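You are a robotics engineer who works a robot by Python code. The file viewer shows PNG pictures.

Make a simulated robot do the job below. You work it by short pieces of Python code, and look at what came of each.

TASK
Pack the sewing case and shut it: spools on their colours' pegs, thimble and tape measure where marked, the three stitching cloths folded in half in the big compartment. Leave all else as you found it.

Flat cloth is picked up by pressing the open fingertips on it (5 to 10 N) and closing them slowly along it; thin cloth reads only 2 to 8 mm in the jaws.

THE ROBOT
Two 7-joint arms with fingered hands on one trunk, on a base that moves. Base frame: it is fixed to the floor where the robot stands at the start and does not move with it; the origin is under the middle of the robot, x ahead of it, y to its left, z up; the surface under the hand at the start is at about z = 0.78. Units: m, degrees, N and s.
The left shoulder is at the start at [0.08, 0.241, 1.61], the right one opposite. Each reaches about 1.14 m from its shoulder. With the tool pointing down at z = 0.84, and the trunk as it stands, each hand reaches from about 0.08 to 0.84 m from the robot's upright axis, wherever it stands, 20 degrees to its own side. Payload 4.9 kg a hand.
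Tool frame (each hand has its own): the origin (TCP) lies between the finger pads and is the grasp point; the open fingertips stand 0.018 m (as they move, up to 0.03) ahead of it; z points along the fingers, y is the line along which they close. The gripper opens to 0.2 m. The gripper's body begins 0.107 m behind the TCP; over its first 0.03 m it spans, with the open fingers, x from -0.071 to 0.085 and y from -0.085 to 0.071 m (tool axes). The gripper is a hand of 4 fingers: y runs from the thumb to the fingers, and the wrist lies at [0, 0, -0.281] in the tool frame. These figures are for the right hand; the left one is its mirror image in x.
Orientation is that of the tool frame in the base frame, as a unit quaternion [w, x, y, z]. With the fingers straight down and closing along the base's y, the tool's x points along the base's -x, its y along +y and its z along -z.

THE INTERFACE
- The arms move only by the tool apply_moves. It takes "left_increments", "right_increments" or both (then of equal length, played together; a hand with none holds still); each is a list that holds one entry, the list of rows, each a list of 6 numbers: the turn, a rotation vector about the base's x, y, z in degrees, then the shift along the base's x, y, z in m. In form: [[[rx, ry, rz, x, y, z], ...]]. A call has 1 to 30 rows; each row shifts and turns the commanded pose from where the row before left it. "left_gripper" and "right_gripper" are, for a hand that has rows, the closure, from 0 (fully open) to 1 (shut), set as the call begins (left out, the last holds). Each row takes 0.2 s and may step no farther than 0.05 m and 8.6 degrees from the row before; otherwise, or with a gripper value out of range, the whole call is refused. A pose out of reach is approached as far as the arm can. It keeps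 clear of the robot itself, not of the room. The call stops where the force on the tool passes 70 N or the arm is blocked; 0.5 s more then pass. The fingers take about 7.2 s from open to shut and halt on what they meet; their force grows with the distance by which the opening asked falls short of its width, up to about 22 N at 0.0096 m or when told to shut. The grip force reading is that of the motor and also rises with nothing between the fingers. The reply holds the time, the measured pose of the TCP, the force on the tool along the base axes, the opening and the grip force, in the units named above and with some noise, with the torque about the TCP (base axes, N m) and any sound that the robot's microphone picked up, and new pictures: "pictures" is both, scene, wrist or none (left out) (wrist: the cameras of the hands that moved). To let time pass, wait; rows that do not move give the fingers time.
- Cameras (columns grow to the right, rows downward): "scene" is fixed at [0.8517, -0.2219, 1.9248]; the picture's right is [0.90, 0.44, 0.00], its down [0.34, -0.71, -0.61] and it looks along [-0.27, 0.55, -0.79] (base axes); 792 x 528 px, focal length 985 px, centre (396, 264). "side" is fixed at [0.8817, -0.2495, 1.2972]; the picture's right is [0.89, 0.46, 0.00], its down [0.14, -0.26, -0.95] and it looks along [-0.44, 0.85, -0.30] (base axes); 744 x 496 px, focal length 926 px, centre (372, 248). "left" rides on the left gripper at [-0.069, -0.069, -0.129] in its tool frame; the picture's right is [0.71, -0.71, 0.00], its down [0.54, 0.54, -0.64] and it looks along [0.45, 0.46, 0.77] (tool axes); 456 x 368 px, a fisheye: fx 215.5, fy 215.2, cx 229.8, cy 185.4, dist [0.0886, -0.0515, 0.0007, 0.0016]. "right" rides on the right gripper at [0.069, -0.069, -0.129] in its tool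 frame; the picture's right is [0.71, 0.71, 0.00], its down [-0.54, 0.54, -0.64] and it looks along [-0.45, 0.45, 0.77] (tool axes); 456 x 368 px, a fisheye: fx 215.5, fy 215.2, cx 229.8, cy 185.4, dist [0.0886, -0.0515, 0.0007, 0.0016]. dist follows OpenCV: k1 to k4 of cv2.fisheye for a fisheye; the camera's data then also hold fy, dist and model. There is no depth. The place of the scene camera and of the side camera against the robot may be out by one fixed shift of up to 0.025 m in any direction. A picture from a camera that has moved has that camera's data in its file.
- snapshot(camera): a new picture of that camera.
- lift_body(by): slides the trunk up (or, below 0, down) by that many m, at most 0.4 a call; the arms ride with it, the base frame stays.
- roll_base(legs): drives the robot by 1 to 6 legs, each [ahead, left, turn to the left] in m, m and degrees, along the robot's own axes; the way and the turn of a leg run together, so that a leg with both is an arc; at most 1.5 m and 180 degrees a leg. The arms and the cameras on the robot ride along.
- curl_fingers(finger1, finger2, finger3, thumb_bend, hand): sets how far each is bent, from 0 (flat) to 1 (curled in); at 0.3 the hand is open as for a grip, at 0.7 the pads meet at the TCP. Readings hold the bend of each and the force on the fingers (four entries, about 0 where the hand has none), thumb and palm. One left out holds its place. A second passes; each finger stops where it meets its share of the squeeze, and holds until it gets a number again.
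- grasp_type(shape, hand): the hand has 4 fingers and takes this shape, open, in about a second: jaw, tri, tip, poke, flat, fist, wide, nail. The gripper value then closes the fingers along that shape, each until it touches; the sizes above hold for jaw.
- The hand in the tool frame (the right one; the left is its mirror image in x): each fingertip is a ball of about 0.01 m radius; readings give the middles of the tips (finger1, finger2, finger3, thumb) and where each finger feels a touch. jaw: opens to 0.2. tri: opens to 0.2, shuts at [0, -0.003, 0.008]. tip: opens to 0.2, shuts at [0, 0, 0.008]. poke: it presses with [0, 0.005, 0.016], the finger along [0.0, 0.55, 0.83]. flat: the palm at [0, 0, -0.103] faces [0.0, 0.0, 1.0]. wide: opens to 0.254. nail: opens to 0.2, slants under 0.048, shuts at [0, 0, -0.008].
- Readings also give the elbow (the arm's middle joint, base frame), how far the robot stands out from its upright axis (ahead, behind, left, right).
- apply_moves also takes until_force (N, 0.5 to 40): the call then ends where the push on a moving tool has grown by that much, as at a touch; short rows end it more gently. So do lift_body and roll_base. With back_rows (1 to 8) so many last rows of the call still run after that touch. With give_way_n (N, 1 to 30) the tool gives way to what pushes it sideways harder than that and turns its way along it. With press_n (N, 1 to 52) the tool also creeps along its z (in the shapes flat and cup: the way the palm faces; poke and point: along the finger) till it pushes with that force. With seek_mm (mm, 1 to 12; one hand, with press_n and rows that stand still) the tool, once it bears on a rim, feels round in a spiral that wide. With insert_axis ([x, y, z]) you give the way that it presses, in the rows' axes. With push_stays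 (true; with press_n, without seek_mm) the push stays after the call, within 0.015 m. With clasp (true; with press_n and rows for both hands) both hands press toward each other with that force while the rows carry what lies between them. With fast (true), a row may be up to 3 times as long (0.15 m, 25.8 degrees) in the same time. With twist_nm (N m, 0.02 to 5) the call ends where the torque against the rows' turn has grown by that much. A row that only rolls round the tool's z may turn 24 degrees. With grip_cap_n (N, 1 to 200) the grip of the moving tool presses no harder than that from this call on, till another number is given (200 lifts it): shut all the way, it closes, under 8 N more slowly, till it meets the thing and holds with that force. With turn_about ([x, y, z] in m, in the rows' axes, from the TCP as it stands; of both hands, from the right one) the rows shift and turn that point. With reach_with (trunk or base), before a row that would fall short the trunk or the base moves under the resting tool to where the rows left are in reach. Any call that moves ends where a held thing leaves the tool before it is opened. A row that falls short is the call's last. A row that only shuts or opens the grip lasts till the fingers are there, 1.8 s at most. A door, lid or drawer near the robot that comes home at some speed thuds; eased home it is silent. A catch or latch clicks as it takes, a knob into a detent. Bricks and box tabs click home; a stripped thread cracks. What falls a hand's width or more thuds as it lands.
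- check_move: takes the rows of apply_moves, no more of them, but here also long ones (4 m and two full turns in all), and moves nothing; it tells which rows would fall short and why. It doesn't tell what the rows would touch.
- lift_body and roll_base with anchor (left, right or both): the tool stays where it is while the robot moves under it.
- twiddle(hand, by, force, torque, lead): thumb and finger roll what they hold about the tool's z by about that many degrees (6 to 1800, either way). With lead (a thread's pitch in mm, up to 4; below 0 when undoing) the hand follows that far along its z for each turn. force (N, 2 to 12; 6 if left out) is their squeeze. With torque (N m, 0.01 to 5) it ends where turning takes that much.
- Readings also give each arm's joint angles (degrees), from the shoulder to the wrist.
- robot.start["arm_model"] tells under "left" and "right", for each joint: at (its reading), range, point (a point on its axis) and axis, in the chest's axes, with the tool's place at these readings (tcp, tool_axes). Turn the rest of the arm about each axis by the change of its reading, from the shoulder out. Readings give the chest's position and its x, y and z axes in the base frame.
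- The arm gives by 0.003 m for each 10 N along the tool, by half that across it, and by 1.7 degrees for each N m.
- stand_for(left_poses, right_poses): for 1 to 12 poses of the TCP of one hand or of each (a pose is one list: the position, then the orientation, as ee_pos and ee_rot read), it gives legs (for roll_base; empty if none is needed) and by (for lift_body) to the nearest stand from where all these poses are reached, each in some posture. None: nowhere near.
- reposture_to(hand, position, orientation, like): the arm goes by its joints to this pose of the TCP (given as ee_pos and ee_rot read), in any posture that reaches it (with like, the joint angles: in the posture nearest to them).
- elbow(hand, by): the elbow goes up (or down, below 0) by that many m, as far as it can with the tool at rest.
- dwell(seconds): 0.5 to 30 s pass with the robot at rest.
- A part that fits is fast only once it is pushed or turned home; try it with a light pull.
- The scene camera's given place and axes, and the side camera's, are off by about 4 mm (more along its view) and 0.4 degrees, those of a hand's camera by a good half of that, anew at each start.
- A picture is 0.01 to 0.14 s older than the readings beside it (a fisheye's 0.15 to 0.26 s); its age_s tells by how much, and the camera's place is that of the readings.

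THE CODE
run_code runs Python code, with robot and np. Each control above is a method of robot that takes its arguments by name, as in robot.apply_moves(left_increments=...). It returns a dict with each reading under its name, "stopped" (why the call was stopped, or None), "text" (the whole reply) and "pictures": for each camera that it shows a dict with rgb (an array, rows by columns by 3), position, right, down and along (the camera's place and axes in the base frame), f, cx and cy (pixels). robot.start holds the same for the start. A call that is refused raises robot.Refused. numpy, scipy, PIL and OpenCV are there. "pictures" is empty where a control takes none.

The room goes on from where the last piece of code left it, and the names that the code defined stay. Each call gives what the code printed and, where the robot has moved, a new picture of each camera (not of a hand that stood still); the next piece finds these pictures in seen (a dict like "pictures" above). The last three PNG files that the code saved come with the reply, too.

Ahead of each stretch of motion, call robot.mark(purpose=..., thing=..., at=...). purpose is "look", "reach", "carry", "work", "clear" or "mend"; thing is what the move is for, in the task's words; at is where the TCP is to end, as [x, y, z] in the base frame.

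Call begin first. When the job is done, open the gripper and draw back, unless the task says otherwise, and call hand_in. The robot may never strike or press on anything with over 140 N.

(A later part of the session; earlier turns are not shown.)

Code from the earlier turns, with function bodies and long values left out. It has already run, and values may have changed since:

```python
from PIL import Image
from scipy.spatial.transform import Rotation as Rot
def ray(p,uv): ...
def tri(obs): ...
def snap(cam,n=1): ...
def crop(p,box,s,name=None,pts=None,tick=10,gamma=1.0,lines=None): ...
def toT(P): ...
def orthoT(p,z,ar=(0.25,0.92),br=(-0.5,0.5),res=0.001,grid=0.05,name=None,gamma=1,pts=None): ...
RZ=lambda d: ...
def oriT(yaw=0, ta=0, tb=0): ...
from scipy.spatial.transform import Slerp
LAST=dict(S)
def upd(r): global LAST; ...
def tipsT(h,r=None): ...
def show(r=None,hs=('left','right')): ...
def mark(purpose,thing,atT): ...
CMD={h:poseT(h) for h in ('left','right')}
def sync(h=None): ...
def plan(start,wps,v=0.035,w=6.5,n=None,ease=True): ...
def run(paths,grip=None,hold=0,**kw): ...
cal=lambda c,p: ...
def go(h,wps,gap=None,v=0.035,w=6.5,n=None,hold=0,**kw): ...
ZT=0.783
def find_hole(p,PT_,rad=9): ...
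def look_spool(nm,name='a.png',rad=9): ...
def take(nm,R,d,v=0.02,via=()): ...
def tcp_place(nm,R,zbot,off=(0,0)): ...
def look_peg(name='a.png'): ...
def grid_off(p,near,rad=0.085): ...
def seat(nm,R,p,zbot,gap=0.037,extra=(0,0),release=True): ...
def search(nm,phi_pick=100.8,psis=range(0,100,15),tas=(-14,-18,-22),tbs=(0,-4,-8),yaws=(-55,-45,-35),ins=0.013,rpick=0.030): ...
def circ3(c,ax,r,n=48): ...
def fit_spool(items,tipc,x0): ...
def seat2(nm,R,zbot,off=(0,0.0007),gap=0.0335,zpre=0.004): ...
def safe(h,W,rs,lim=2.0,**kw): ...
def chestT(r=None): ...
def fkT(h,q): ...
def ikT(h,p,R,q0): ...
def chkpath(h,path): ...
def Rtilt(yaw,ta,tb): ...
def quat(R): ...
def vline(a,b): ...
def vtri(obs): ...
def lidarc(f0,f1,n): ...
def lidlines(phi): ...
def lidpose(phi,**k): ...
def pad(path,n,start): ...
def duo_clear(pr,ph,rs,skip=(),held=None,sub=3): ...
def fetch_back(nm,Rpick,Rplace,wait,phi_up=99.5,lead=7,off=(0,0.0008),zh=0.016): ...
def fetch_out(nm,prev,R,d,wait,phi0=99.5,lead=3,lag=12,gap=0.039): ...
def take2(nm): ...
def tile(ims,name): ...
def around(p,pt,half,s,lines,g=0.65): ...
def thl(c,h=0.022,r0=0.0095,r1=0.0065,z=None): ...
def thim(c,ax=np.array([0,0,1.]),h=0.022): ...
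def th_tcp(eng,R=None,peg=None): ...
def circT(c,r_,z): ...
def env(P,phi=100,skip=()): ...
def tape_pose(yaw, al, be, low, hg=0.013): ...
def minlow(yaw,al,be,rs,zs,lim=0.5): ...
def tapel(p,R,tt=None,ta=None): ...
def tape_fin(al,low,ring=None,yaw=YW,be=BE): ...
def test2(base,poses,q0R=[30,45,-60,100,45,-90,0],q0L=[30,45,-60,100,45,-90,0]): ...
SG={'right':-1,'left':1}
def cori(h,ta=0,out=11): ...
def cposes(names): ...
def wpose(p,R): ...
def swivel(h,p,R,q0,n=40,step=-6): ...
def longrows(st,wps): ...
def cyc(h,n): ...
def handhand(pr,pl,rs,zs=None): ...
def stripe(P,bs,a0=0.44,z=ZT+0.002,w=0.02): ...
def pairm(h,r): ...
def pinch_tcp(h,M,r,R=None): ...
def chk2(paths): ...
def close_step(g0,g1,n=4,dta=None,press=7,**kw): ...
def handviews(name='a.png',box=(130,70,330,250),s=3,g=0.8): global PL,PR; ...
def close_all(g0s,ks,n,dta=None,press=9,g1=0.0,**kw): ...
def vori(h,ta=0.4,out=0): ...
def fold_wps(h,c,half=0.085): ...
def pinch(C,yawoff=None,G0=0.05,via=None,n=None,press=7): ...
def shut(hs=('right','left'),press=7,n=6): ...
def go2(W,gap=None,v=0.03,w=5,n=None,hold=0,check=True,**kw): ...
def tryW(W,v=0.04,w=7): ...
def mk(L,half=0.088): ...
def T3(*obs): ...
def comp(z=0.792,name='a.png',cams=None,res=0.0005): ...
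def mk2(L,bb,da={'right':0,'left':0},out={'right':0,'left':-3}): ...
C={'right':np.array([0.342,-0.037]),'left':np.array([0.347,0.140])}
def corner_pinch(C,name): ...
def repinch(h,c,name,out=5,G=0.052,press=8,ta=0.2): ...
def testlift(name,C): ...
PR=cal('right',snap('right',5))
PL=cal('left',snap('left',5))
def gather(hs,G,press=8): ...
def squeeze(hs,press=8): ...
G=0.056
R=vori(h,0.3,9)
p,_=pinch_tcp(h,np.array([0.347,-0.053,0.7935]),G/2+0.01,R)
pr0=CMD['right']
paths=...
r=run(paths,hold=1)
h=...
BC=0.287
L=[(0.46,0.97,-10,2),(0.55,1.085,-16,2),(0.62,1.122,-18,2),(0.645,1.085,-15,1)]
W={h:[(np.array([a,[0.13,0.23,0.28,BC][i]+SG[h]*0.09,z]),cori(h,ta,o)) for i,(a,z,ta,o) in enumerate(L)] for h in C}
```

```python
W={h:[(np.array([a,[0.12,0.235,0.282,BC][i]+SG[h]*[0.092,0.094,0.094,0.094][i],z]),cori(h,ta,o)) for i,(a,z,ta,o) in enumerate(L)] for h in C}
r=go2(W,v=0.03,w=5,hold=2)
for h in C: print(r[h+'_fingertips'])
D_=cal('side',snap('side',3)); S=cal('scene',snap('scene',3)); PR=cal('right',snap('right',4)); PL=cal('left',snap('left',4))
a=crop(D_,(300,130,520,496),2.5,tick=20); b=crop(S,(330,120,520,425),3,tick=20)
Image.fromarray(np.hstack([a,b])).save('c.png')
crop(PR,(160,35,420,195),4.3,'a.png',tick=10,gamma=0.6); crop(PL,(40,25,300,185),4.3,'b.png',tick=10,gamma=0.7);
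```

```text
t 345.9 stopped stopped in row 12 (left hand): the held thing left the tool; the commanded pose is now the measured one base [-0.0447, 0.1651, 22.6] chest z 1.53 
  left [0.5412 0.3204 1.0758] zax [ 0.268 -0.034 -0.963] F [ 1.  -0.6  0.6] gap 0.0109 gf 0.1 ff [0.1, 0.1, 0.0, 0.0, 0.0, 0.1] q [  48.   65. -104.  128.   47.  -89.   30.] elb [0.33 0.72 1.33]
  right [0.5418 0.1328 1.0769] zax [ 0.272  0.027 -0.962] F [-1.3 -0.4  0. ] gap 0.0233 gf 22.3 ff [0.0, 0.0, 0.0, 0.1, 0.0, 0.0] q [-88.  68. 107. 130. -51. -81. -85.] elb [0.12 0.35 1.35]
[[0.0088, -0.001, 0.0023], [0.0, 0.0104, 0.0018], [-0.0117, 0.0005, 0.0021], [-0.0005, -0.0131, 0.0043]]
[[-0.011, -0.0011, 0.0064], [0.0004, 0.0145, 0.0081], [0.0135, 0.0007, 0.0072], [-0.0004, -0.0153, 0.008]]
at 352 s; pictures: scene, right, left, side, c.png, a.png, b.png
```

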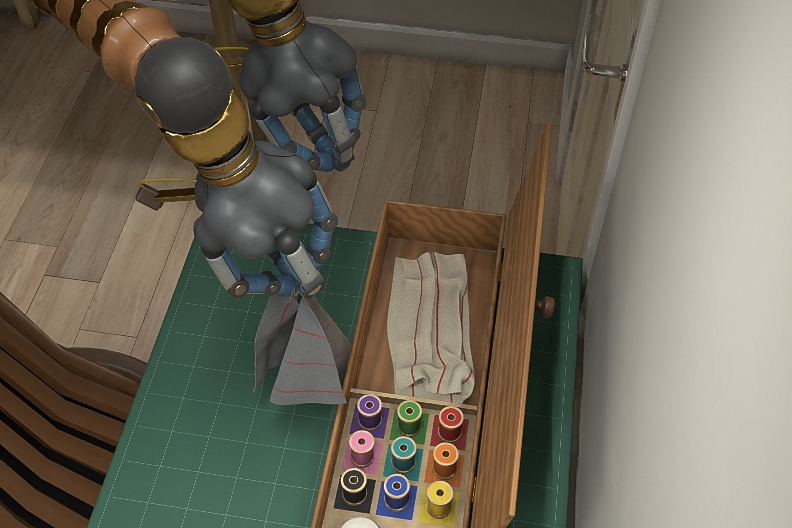

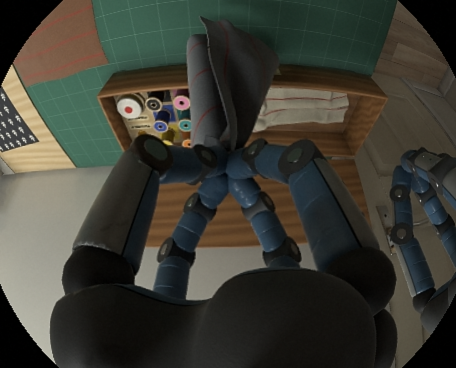

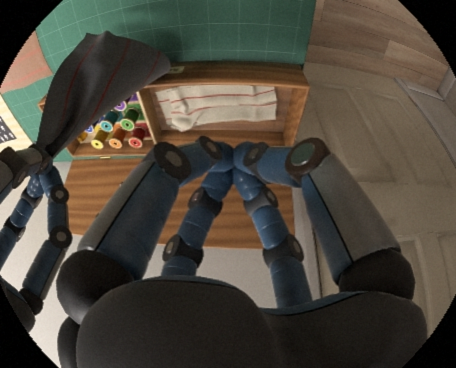

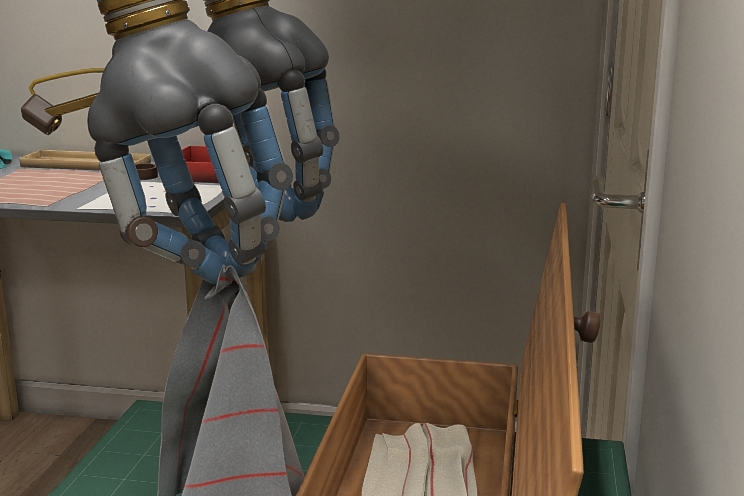

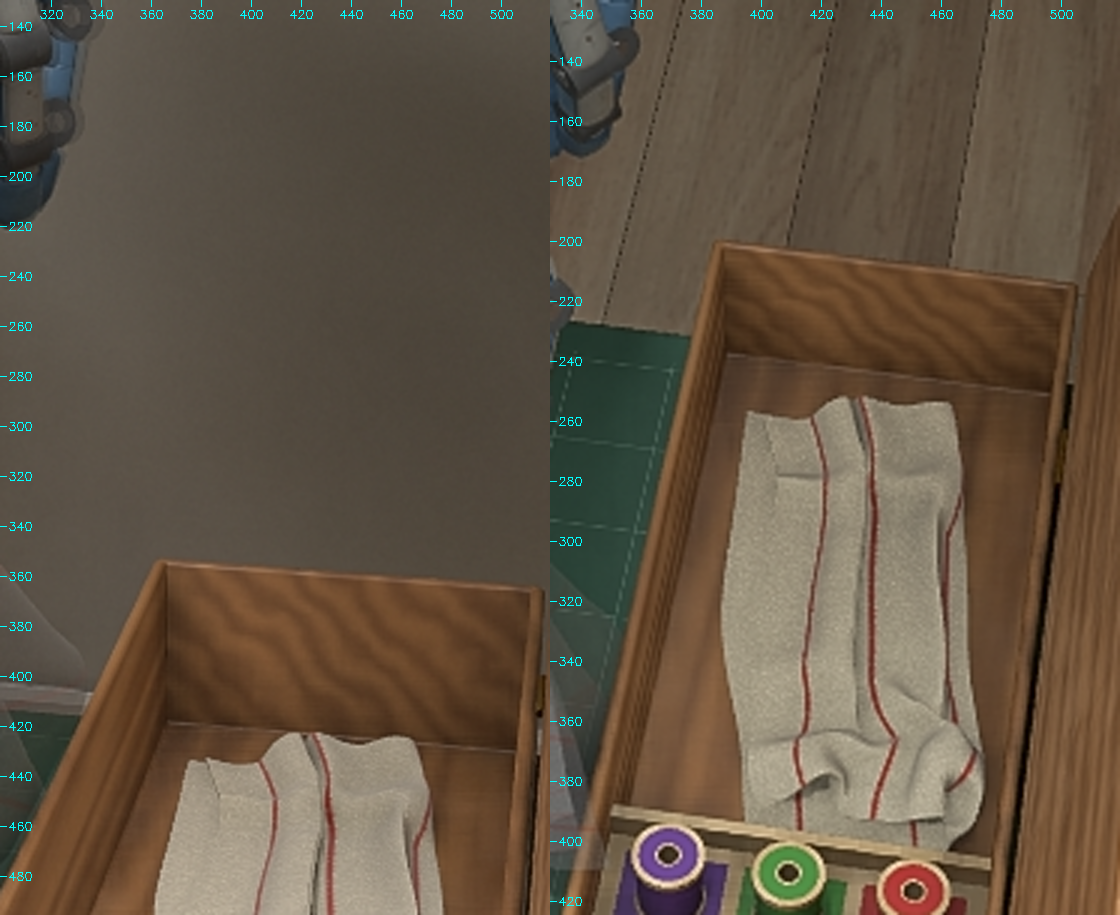

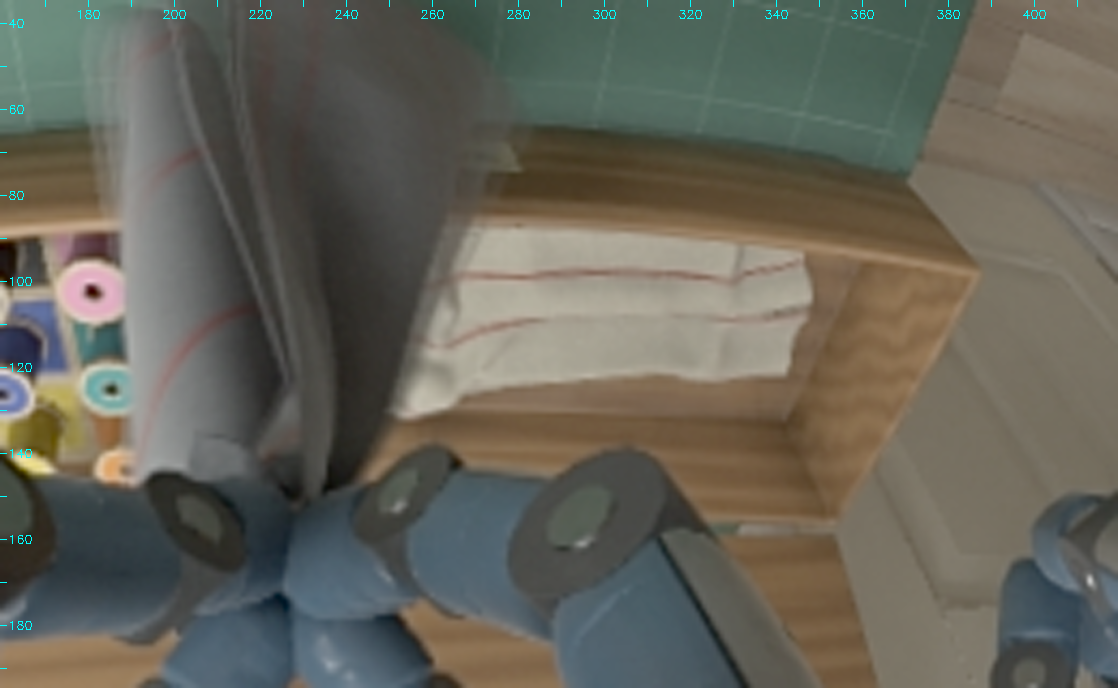

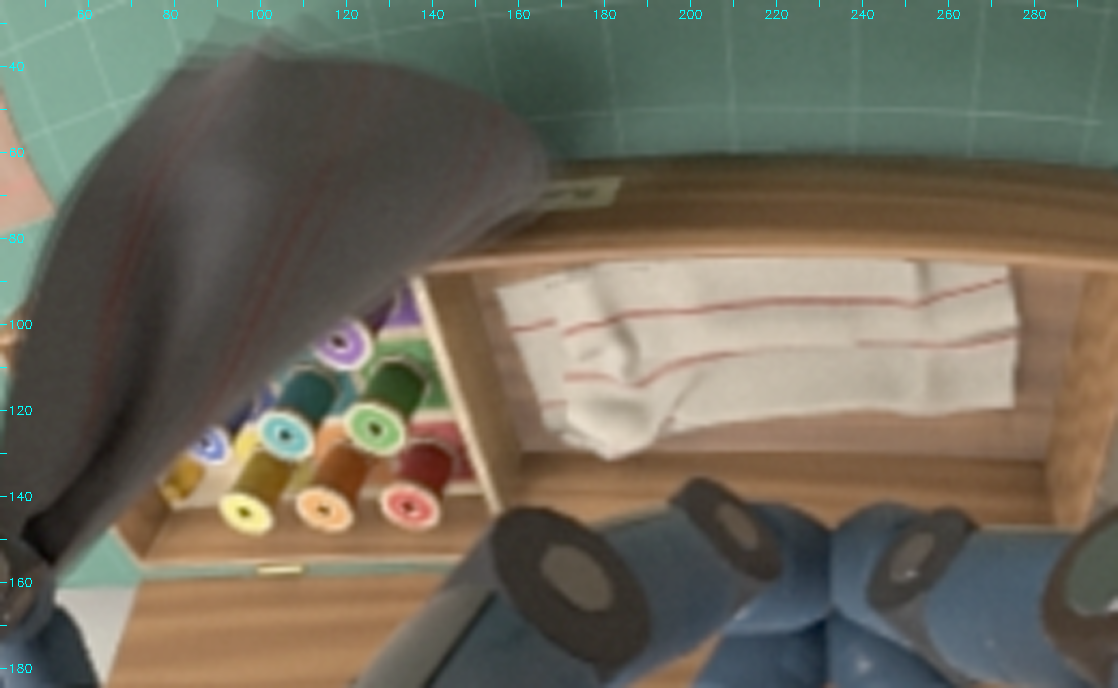

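```python
import inspect
r=robot.dwell(seconds=1.0)
upd(r) if 'upd' in globals() else None
print(r['text'][:1500])
S=snap('scene'); D_=snap('side')
from PIL import Image
Image.fromarray(S['rgb']).resize((1584,1056),Image.LANCZOS).save('s.png')
Image.fromarray(D_['rgb']).resize((1488,992),Image.LANCZOS).save('d.png')
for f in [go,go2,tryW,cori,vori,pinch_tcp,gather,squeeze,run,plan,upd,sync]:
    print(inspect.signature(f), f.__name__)
```

```text
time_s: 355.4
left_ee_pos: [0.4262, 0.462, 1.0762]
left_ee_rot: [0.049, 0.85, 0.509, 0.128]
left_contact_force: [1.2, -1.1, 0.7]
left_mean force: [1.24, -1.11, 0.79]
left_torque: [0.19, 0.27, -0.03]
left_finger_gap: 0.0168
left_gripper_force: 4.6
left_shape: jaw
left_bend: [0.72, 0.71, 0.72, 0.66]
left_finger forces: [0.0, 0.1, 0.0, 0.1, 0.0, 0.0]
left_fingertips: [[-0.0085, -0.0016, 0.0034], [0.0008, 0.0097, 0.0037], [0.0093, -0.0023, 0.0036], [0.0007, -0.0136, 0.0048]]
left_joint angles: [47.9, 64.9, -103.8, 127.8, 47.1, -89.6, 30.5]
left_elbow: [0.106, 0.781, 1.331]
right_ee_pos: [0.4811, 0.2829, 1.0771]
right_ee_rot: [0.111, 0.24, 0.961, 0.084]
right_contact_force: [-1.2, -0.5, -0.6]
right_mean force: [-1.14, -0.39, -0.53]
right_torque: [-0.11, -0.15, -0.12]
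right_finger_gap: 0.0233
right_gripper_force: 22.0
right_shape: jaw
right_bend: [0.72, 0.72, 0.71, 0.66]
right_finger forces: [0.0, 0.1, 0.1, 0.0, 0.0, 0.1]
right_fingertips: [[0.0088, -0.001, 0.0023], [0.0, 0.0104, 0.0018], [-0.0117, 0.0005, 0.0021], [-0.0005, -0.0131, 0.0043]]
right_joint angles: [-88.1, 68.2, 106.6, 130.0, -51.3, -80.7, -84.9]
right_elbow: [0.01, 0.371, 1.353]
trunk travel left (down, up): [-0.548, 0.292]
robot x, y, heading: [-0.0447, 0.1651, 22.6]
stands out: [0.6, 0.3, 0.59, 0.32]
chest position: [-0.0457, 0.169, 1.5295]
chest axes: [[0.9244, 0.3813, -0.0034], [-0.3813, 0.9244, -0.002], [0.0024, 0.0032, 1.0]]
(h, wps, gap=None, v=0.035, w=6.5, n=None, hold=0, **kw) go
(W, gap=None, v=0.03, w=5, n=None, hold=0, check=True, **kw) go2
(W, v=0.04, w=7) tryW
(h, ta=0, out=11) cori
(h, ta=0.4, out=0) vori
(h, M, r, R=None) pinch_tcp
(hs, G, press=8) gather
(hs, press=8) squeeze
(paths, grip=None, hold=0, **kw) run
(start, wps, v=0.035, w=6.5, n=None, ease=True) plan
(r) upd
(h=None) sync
at 356 s; pictures: scene, left, side, s.png, d.png
```

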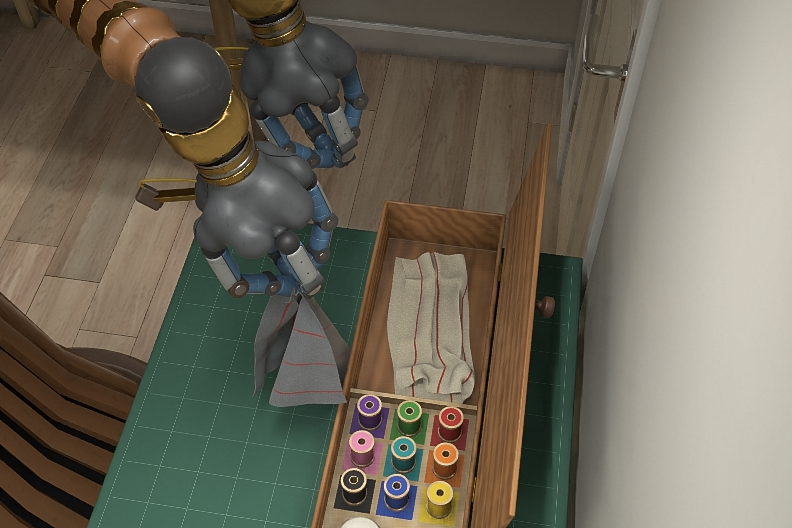

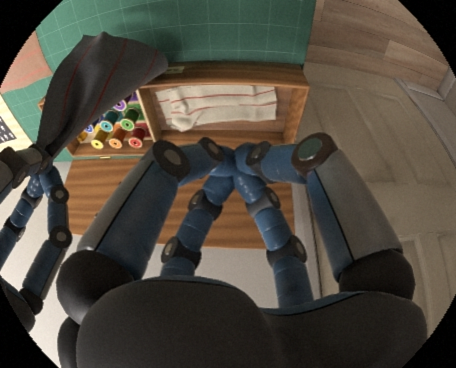

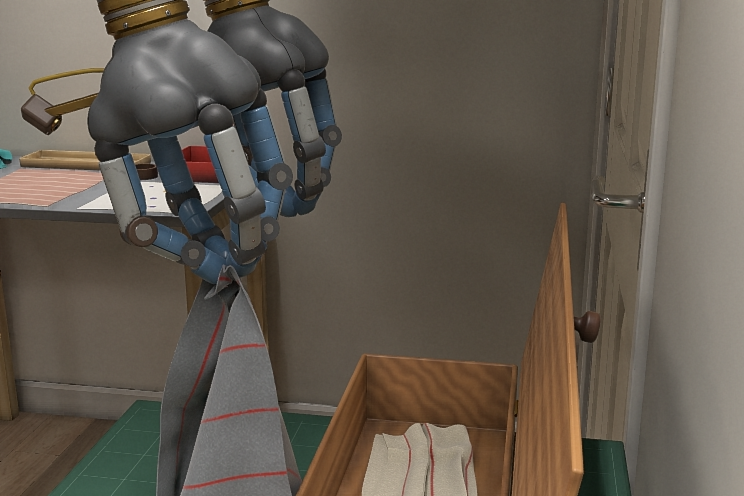

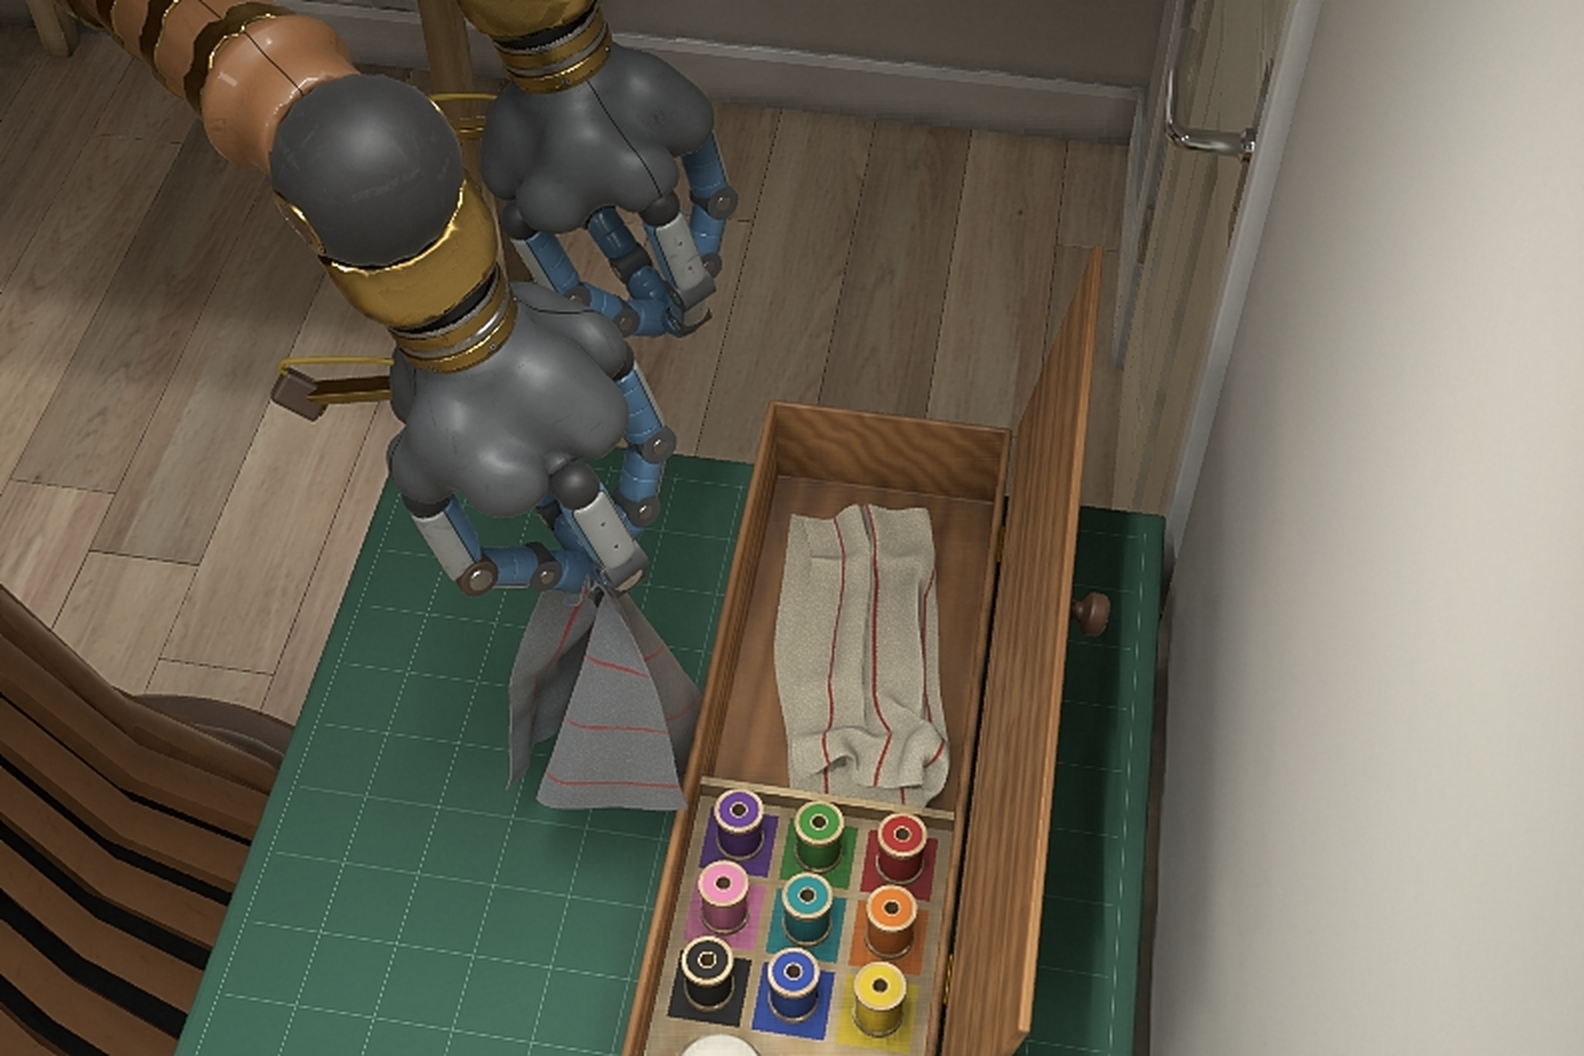

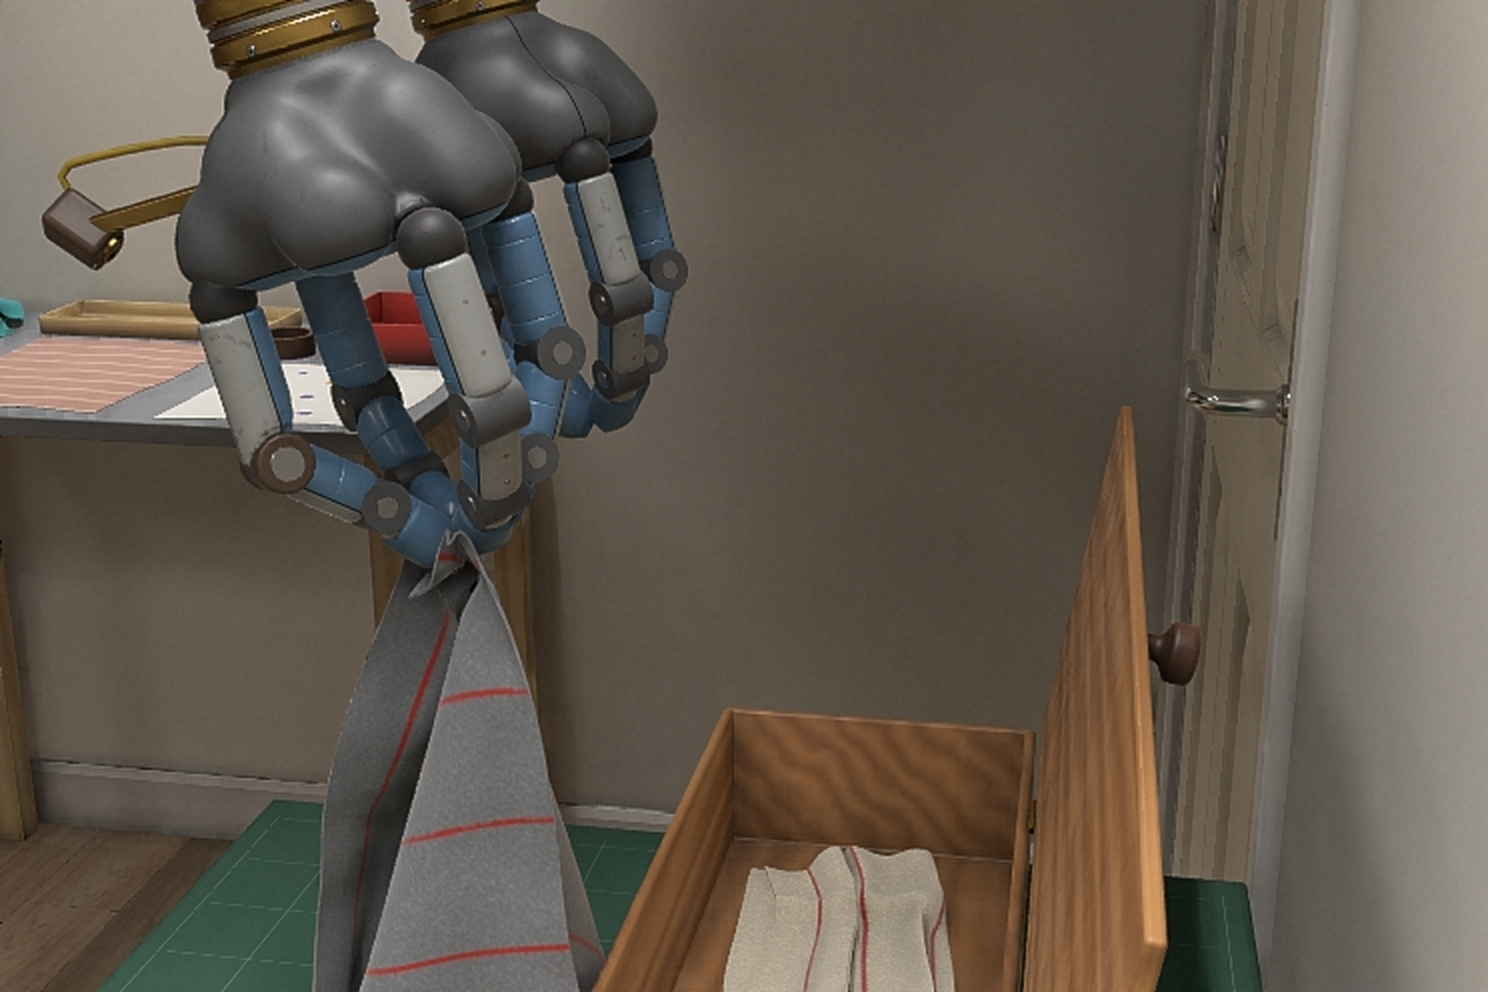

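```python
PR=snap('right'); PL=snap('left')
Image.fromarray(PR['rgb']).resize((1368,1104),Image.LANCZOS).save('r.png')
Image.fromarray(PL['rgb']).resize((1368,1104),Image.LANCZOS).save('l.png')
```

```text
at 359 s; pictures: r.png, l.png
```

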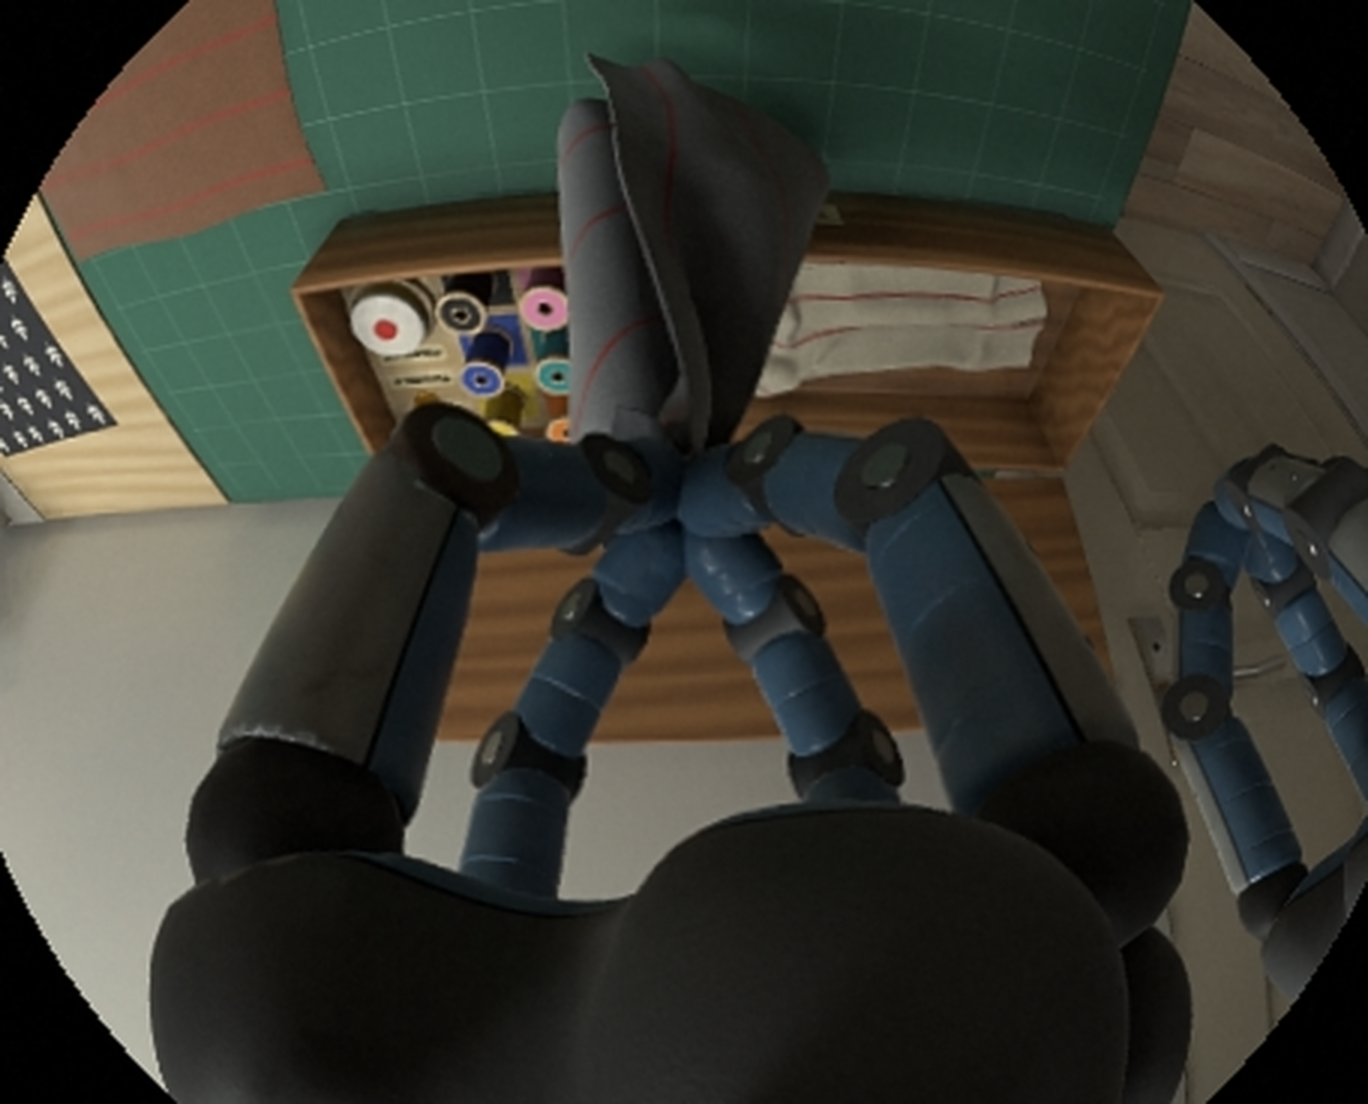

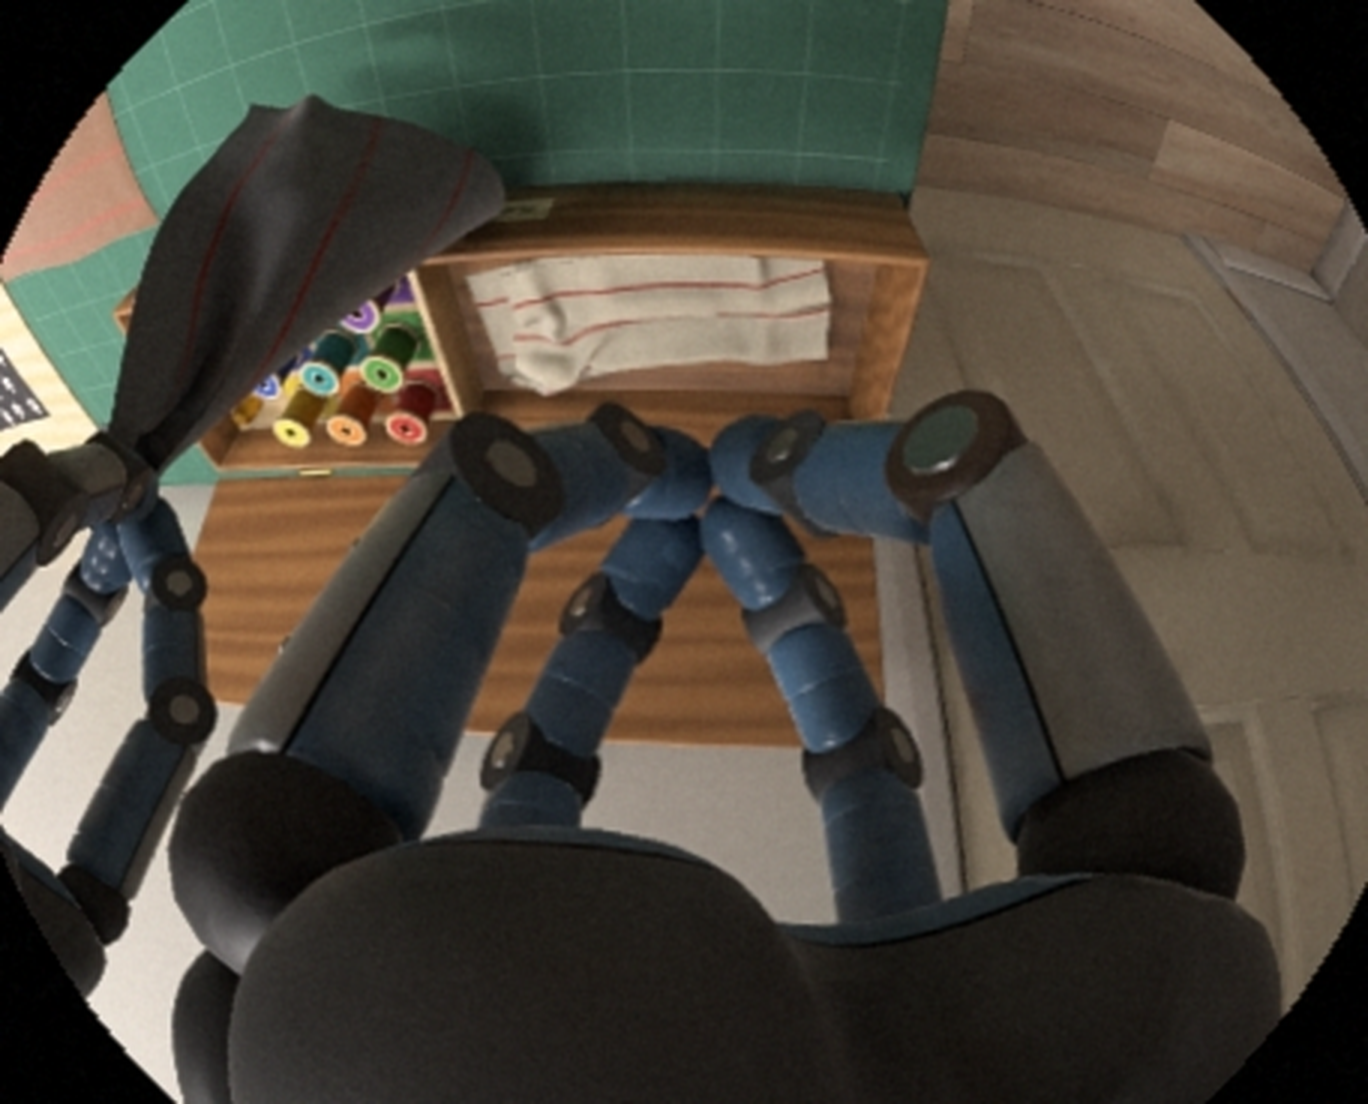

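```python
PR=cal('right',snap('right',3)); PL=cal('left',snap('left',3)); S=cal('scene',snap('scene',3)); D_=cal('side',snap('side',3))
Image.fromarray(np.hstack([crop(PR,(170,0,300,170),5,gamma=0.6),crop(PL,(20,10,190,180),5,gamma=0.6)])).save('a.png')
Image.fromarray(crop(S,(230,270,380,420),6,gamma=0.7)).save('b.png')
```

```text
at 365 s; pictures: a.png, b.png
```

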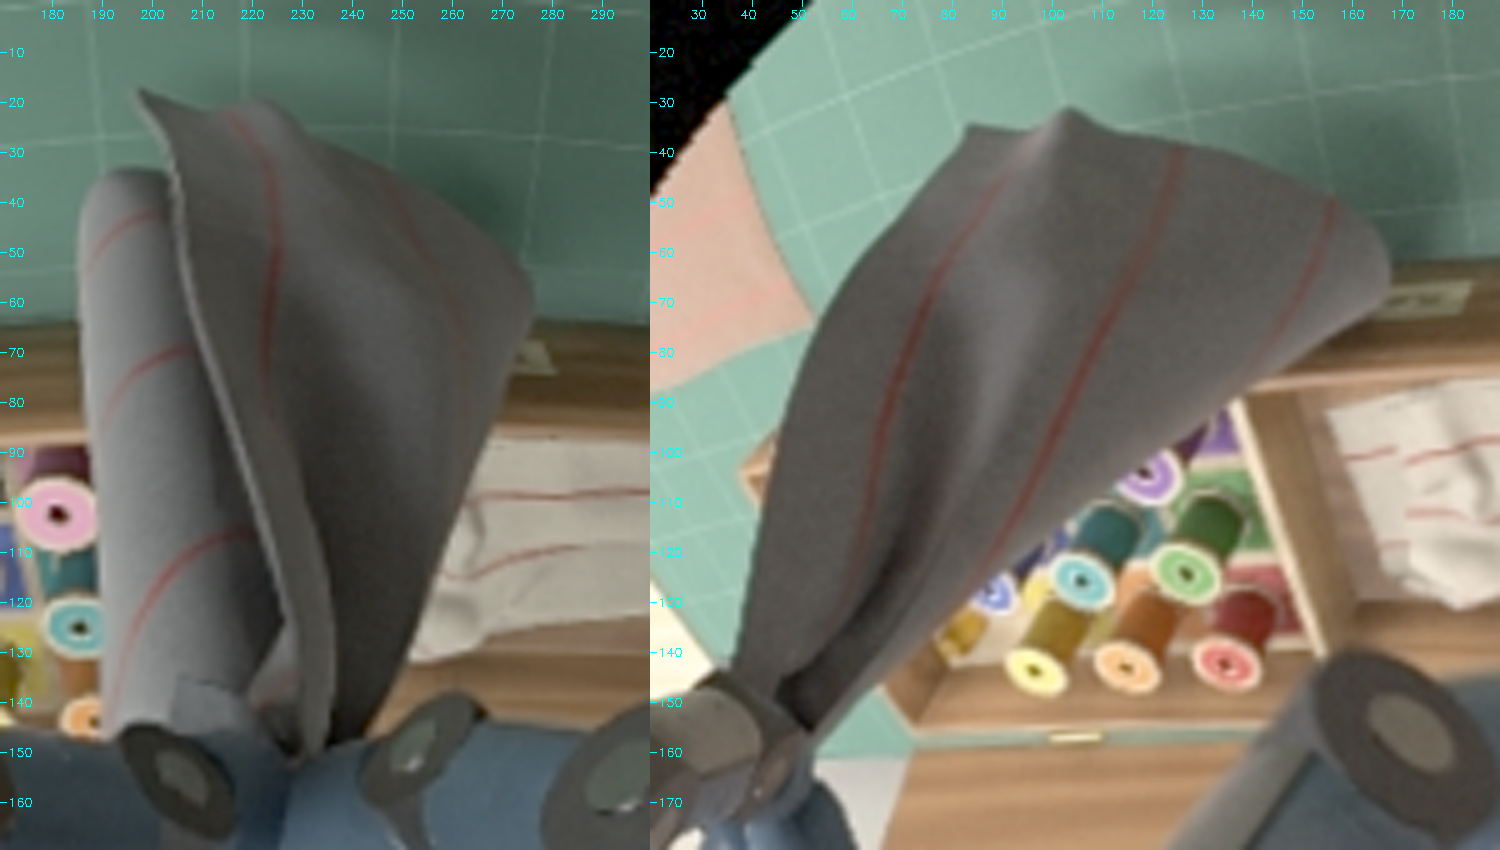

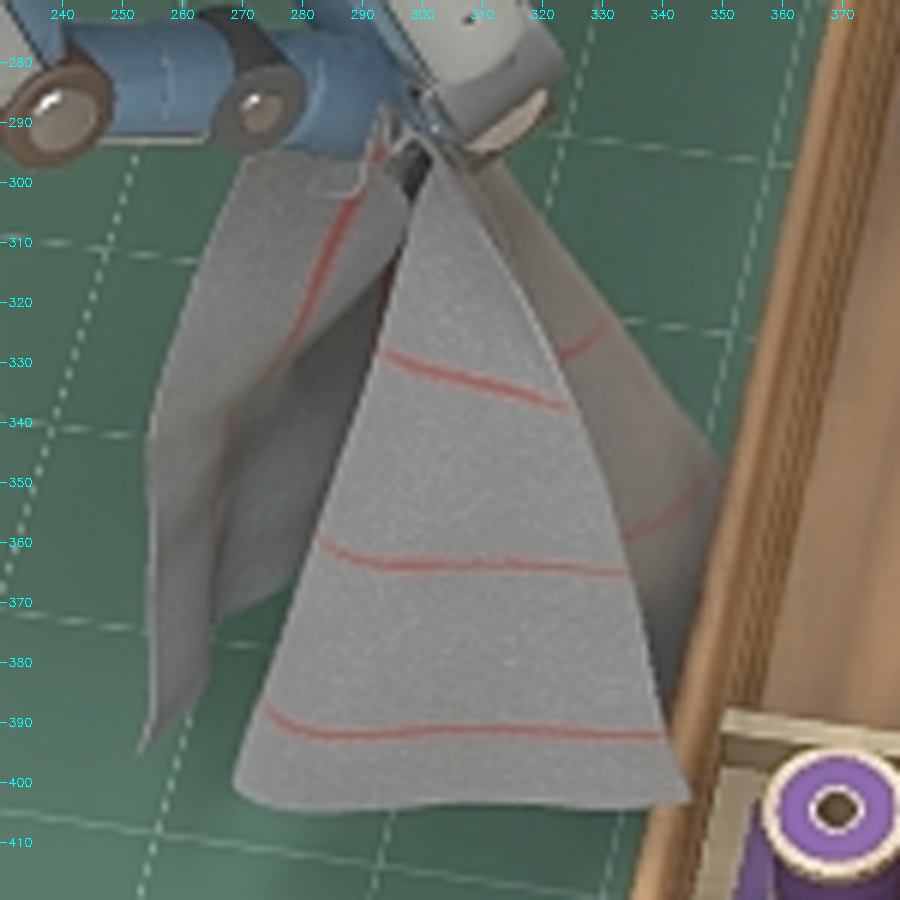

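```python
NL=T3((PR,(196.8,17.2)),(PL,(82.7,34.3)),(S,(252.5,395.5)))
T3((PR,(196.8,17.2)),(PL,(82.7,34.3)))
print('stripe1 end'); T3((PR,(215,21.5)),(PL,(96,37)))
print('bump'); T3((PR,(221,19.5)),(PL,(103,31)))
print('stripe2 end'); T3((PR,(243,37)),(PL,(126,38.5)))
print('stripe3 end'); T3((PR,(262,47)),(PL,(156,49)))
print('fold'); T3((PR,(276,59)),(PL,(167,64)))
# near edge points
def edgepts(P1,uvs,P2,poly):
    poly=np.array(poly,float); t=np.linspace(0,len(poly)-1,400); pl=np.stack([np.interp(t,np.arange(len(poly)),poly[:,i]) for i in (0,1)],1)
    for uv in uvs:
        best=min((sum(np.linalg.norm(e) for e in tri([(P1,uv),(P2,tuple(q))])[1]),i) for i,q in enumerate(pl))
        print(uv,np.round(toT(tri([(P1,uv),(P2,tuple(pl[best[1]]))])[0]),4),best[0])
edgepts(S,[(255.5,385),(255.3,370),(254,348),(258,325),(265,307),(271,296)],PL,[(82.7,35),(75,46),(68,54),(60,63),(53,74),(47,92),(42,115),(37,142)])
print('far right corner'); 
for z in (0.84,0.86,0.88): 
    d=ray(S,(344.5,403)); X=S['position']+d*(z-S['position'][2])/d[2]; print(np.round(toT(X),3))
```

```text
[0.4772 0.0943 0.8688] [[-1.2 -0.6]
 [ 1.1  0.9]
 [-0.8 -0.6]]
[0.4756 0.0964 0.874 ] [[-0.  -1. ]
 [ 0.1  0.9]]
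stripe1 end
[0.484  0.1194 0.8754] [[ 0.   0.2]
 [-0.  -0.2]]
bump
[0.4818 0.127  0.8651] [[ 0.  -1.2]
 [ 0.1  1.1]]
stripe2 end
[0.5061 0.1575 0.8594] [[ 0.2 -3.1]
 [ 0.1  2.9]]
stripe3 end
[0.5359 0.1908 0.83  ] [[ 0.  -0.1]
 [ 0.   0.1]]
fold
[0.552  0.2117 0.8496] [[-0.   2.5]
 [-0.2 -2.4]]
(255.5, 385) [0.488  0.0879 0.9062] 0.0
(255.3, 370) [0.4906 0.0908 0.9364] 0.0
(254, 348) [0.4881 0.1055 0.9607] 0.0
(258, 325) [0.494  0.1165 0.9937] 0.0
(265, 307) [0.5031 0.1243 1.0204] 0.0
(271, 296) [0.5111 0.1278 1.0385] 0.0
far right corner
[0.587 0.117 0.84 ]
[0.59  0.107 0.86 ]
[0.593 0.096 0.88 ]
at 365 s; pictures: none, as the robot has not moved
```

```python
for h in ('left','right'): print(h,robot.start['arm_model'][h]['range'])
sync()
qR=np.array(LAST['right_joint angles']); qL=np.array(LAST['left_joint angles'])
print(CMD['right'][0],CMD['left'][0])
for pos in ([0.50,0.10,1.11],[0.48,0.05,1.11],[0.5,0.0,1.11]):
  for dy in (-70,-90,-114):
    for ta,tb in ((-10,-8),(0,-10)):
        R=oriT(-45+dy,ta,tb)
        p=plan(CMD['right'],[(np.array(pos),R)],0.04,8)
        q=qR.copy()
        for pp,RR in p: q,e,er=ikT('right',pp,RR,q)
        print(pos,dy,ta,tb,np.round(q),round(e,1),round(er,1),np.round(fkT('right',q)[2][3],2),chk2({'right':p})[:110])
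```

```text
left [[-107.0, 107.0], [-66.0, 124.0], [-147.0, 147.0], [2.0, 147.0], [-164.0, 164.0], [-115.0, 115.0], [-172.0, 172.0]]
right [[-107.0, 107.0], [-66.0, 124.0], [-147.0, 147.0], [2.0, 147.0], [-164.0, 164.0], [-115.0, 115.0], [-172.0, 172.0]]
[0.5421 0.1327 1.0771] [0.541  0.32   1.0762]
[0.5, 0.1, 1.11] -70 -10 -8 [-81.  74. 107. 137. -54. -91. -27.] 0.0 0.0 [0.17 0.36 1.4 ] every row is in reach
[0.5, 0.1, 1.11] -70 0 -10 [-75.  73. 103. 131. -63. -99. -26.] 0.0 0.0 [0.21 0.35 1.39] every row is in reach
[0.5, 0.1, 1.11] -90 -10 -8 [-80.  78. 108. 137. -56. -87.  -9.] 0.0 0.0 [0.18 0.37 1.42] every row is in reach
[0.5, 0.1, 1.11] -90 0 -10 [-74.  77. 105. 131. -64. -96.  -8.] 0.0 0.0 [0.22 0.36 1.42] every row is in reach
[0.5, 0.1, 1.11] -114 -10 -8 [-79.  82. 110. 137. -57. -84.  12.] 0.0 0.0 [0.19 0.37 1.45] every row is in reach
[0.5, 0.1, 1.11] -114 0 -10 [-73.  80. 106. 131. -66. -93.  15.] 0.0 0.0 [0.23 0.36 1.44] every row is in reach
[0.48, 0.05, 1.11] -70 -10 -8 [-76.  77. 110. 141. -54. -91. -38.] 0.0 0.0 [0.21 0.36 1.41] every row is in reach
[0.48, 0.05, 1.11] -70 0 -10 [-70.  77. 107. 135. -64. -97. -37.] 0.0 0.0 [0.25 0.35 1.42] every row is in reach
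[0.48, 0.05, 1.11] -90 -10 -8 [-75.  80. 111. 141. -54. -88. -20.] 0.0 0.0 [0.22 0.36 1.44] every row is in reach
[0.48, 0.05, 1.11] -90 0 -10 [-69.  79. 108. 135. -65. -94. -18.] 0.0 0.0 [0.26 0.35 1.44] every row is in reach
[0.48, 0.05, 1.11] -114 -10 -8 [-73.  84. 113. 141. -55. -84.   2.] 0.0 0.0 [0.23 0.36 1.46] every row is in reach
[0.48, 0.05, 1.11] -114 0 -10 [-68.  82. 109. 135. -66. -91.   5.] 0.0 0.0 [0.27 0.35 1.46] every row is in reach
[0.5, 0.0, 1.11] -70 -10 -8 [-68.  72. 107. 140. -53. -96. -42.] 0.0 0.0 [0.26 0.33 1.38] every row is in reach
[0.5, 0.0, 1.11] -70 0 -10 [ -62.   73.  104.  133.  -64. -101.  -41.] 0.0 0.0 [0.3  0.32 1.39] every row is in reach
[0.5, 0.0, 1.11] -90 -10 -8 [-66.  76. 109. 140. -54. -93. -25.] 0.0 0.0 [0.27 0.34 1.41] every row is in reach
[0.5, 0.0, 1.11] -90 0 -10 [-61.  76. 105. 133. -66. -98. -23.] 0.0 0.0 [0.31 0.32 1.41] every row is in reach
[0.5, 0.0, 1.11] -114 -10 -8 [-65.  80. 110. 140. -56. -90.  -3.] 0.0 0.0 [0.29 0.34 1.44] every row is in reach
[0.5, 0.0, 1.11] -114 0 -10 [-61.  79. 107. 133. -67. -95.  -0.] 0.0 0.0 [0.32 0.32 1.43] every row is in reach
at 378 s; pictures: scene, side
```

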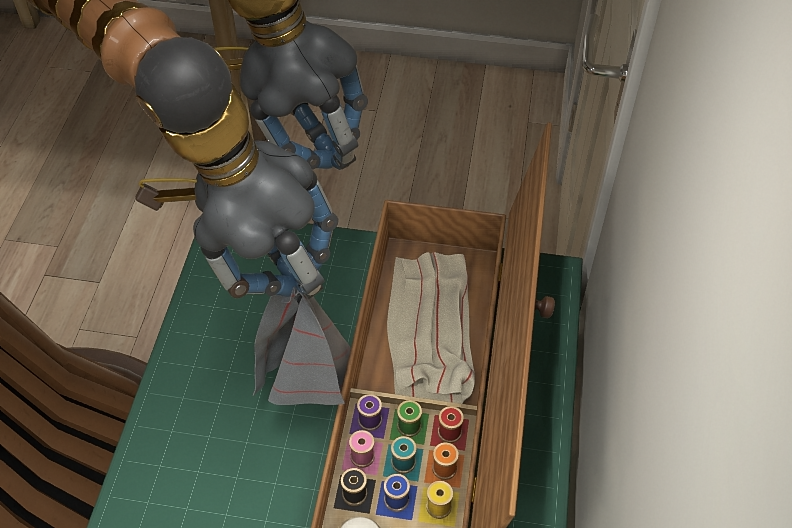

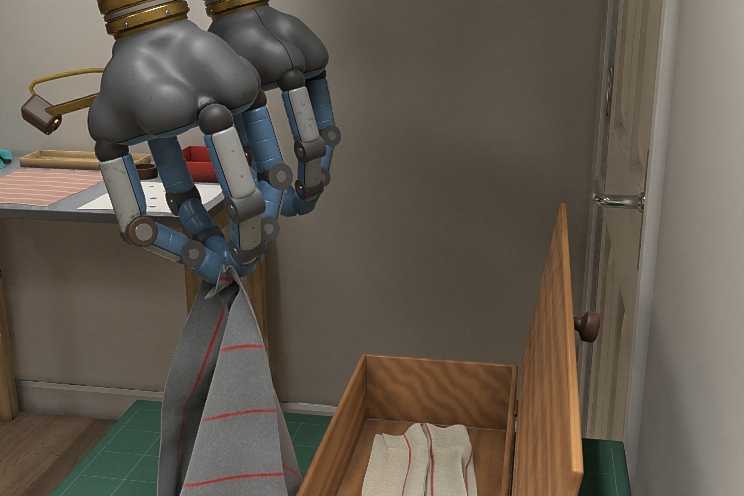

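```python
def lori(psi,lam,ta=0): return RZ(psi)*cori('left',ta,lam)
sync()
apex=np.array([0.50,0.10,1.115]); RR=oriT(-45-116,-6,-8)
for lam in (55,65,75):
  for psi in (35,45):
    RL=lori(psi,lam); pin=apex+[0.002,0.068,-0.172]; ax=RL.apply([0,0,1]); pre=pin-0.085*ax
    W={'right':[(apex,RR)],'left':[(np.array([0.49,0.30,1.03]),lori(psi/2,lam/2,-8)),(pre,RL)]}
    n=22; paths={h:plan(CMD[h],W[h],n=n) for h in W}
    q=qL.copy()
    for pp,R_ in paths['left']: q,e,er=ikT('left',pp,R_,q)
    q2,e2,er2=ikT('left',pin,RL,q)
    p2={'right':paths['right']+[paths['right'][-1]]*4,'left':paths['left']+[(pre+(pin-pre)*k/4,RL) for k in (1,2,3,4)]}
    print(lam,psi,np.round(pre,3),np.round(q),np.round(q2),round(e2,1),np.round(fkT('left',q2)[2][3],2),handhand(p2['right'],p2['left'],[0.03]*4),chk2(p2)[:150])
```

```text
55 35 [0.462 0.225 0.992] [  77.   56. -137.  126.   18.  -27.   65.] [  68.   47. -133.  115.   17.  -27.   64.] 0.0 [0.17 0.71 1.21] 60.1 every row is in reach
55 45 [0.453 0.217 0.992] [  79.   52. -143.  129.   -3.  -36.   85.] [  71.   44. -136.  117.   -2.  -34.   84.] 0.0 [0.15 0.69 1.19] 60.0 every row is in reach
65 35 [0.458 0.231 0.979] [  85.   53. -143.  120.   22.  -11.   54.] [  76.   44. -137.  111.   20.  -13.   55.] 0.0 [0.13 0.7  1.19] 60.6 every row is in reach
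65 45 [0.448 0.222 0.979] [  82.   53. -144.  124.   -5.  -21.   85.] [  81.   40. -142.  113.  -13.  -20.   86.] 0.0 [0.1  0.68 1.17] 60.5 every row is in reach
75 35 [0.455 0.235 0.965] [  94.   47. -144.  112.  -56.   12.  125.] [  80.   41. -140.  105.   -9.    3.   80.] 0.0 [0.1  0.69 1.17] 61.1 every row is in reach
75 45 [0.444 0.226 0.965] [  90.   49. -144.  115.   72.   -5.    2.] [  72.   45. -144.  108.  -73.  -20.  150.] 1.5 [0.14 0.7  1.19] 61.0 every row is in reach
at 387 s; pictures: scene, side
```

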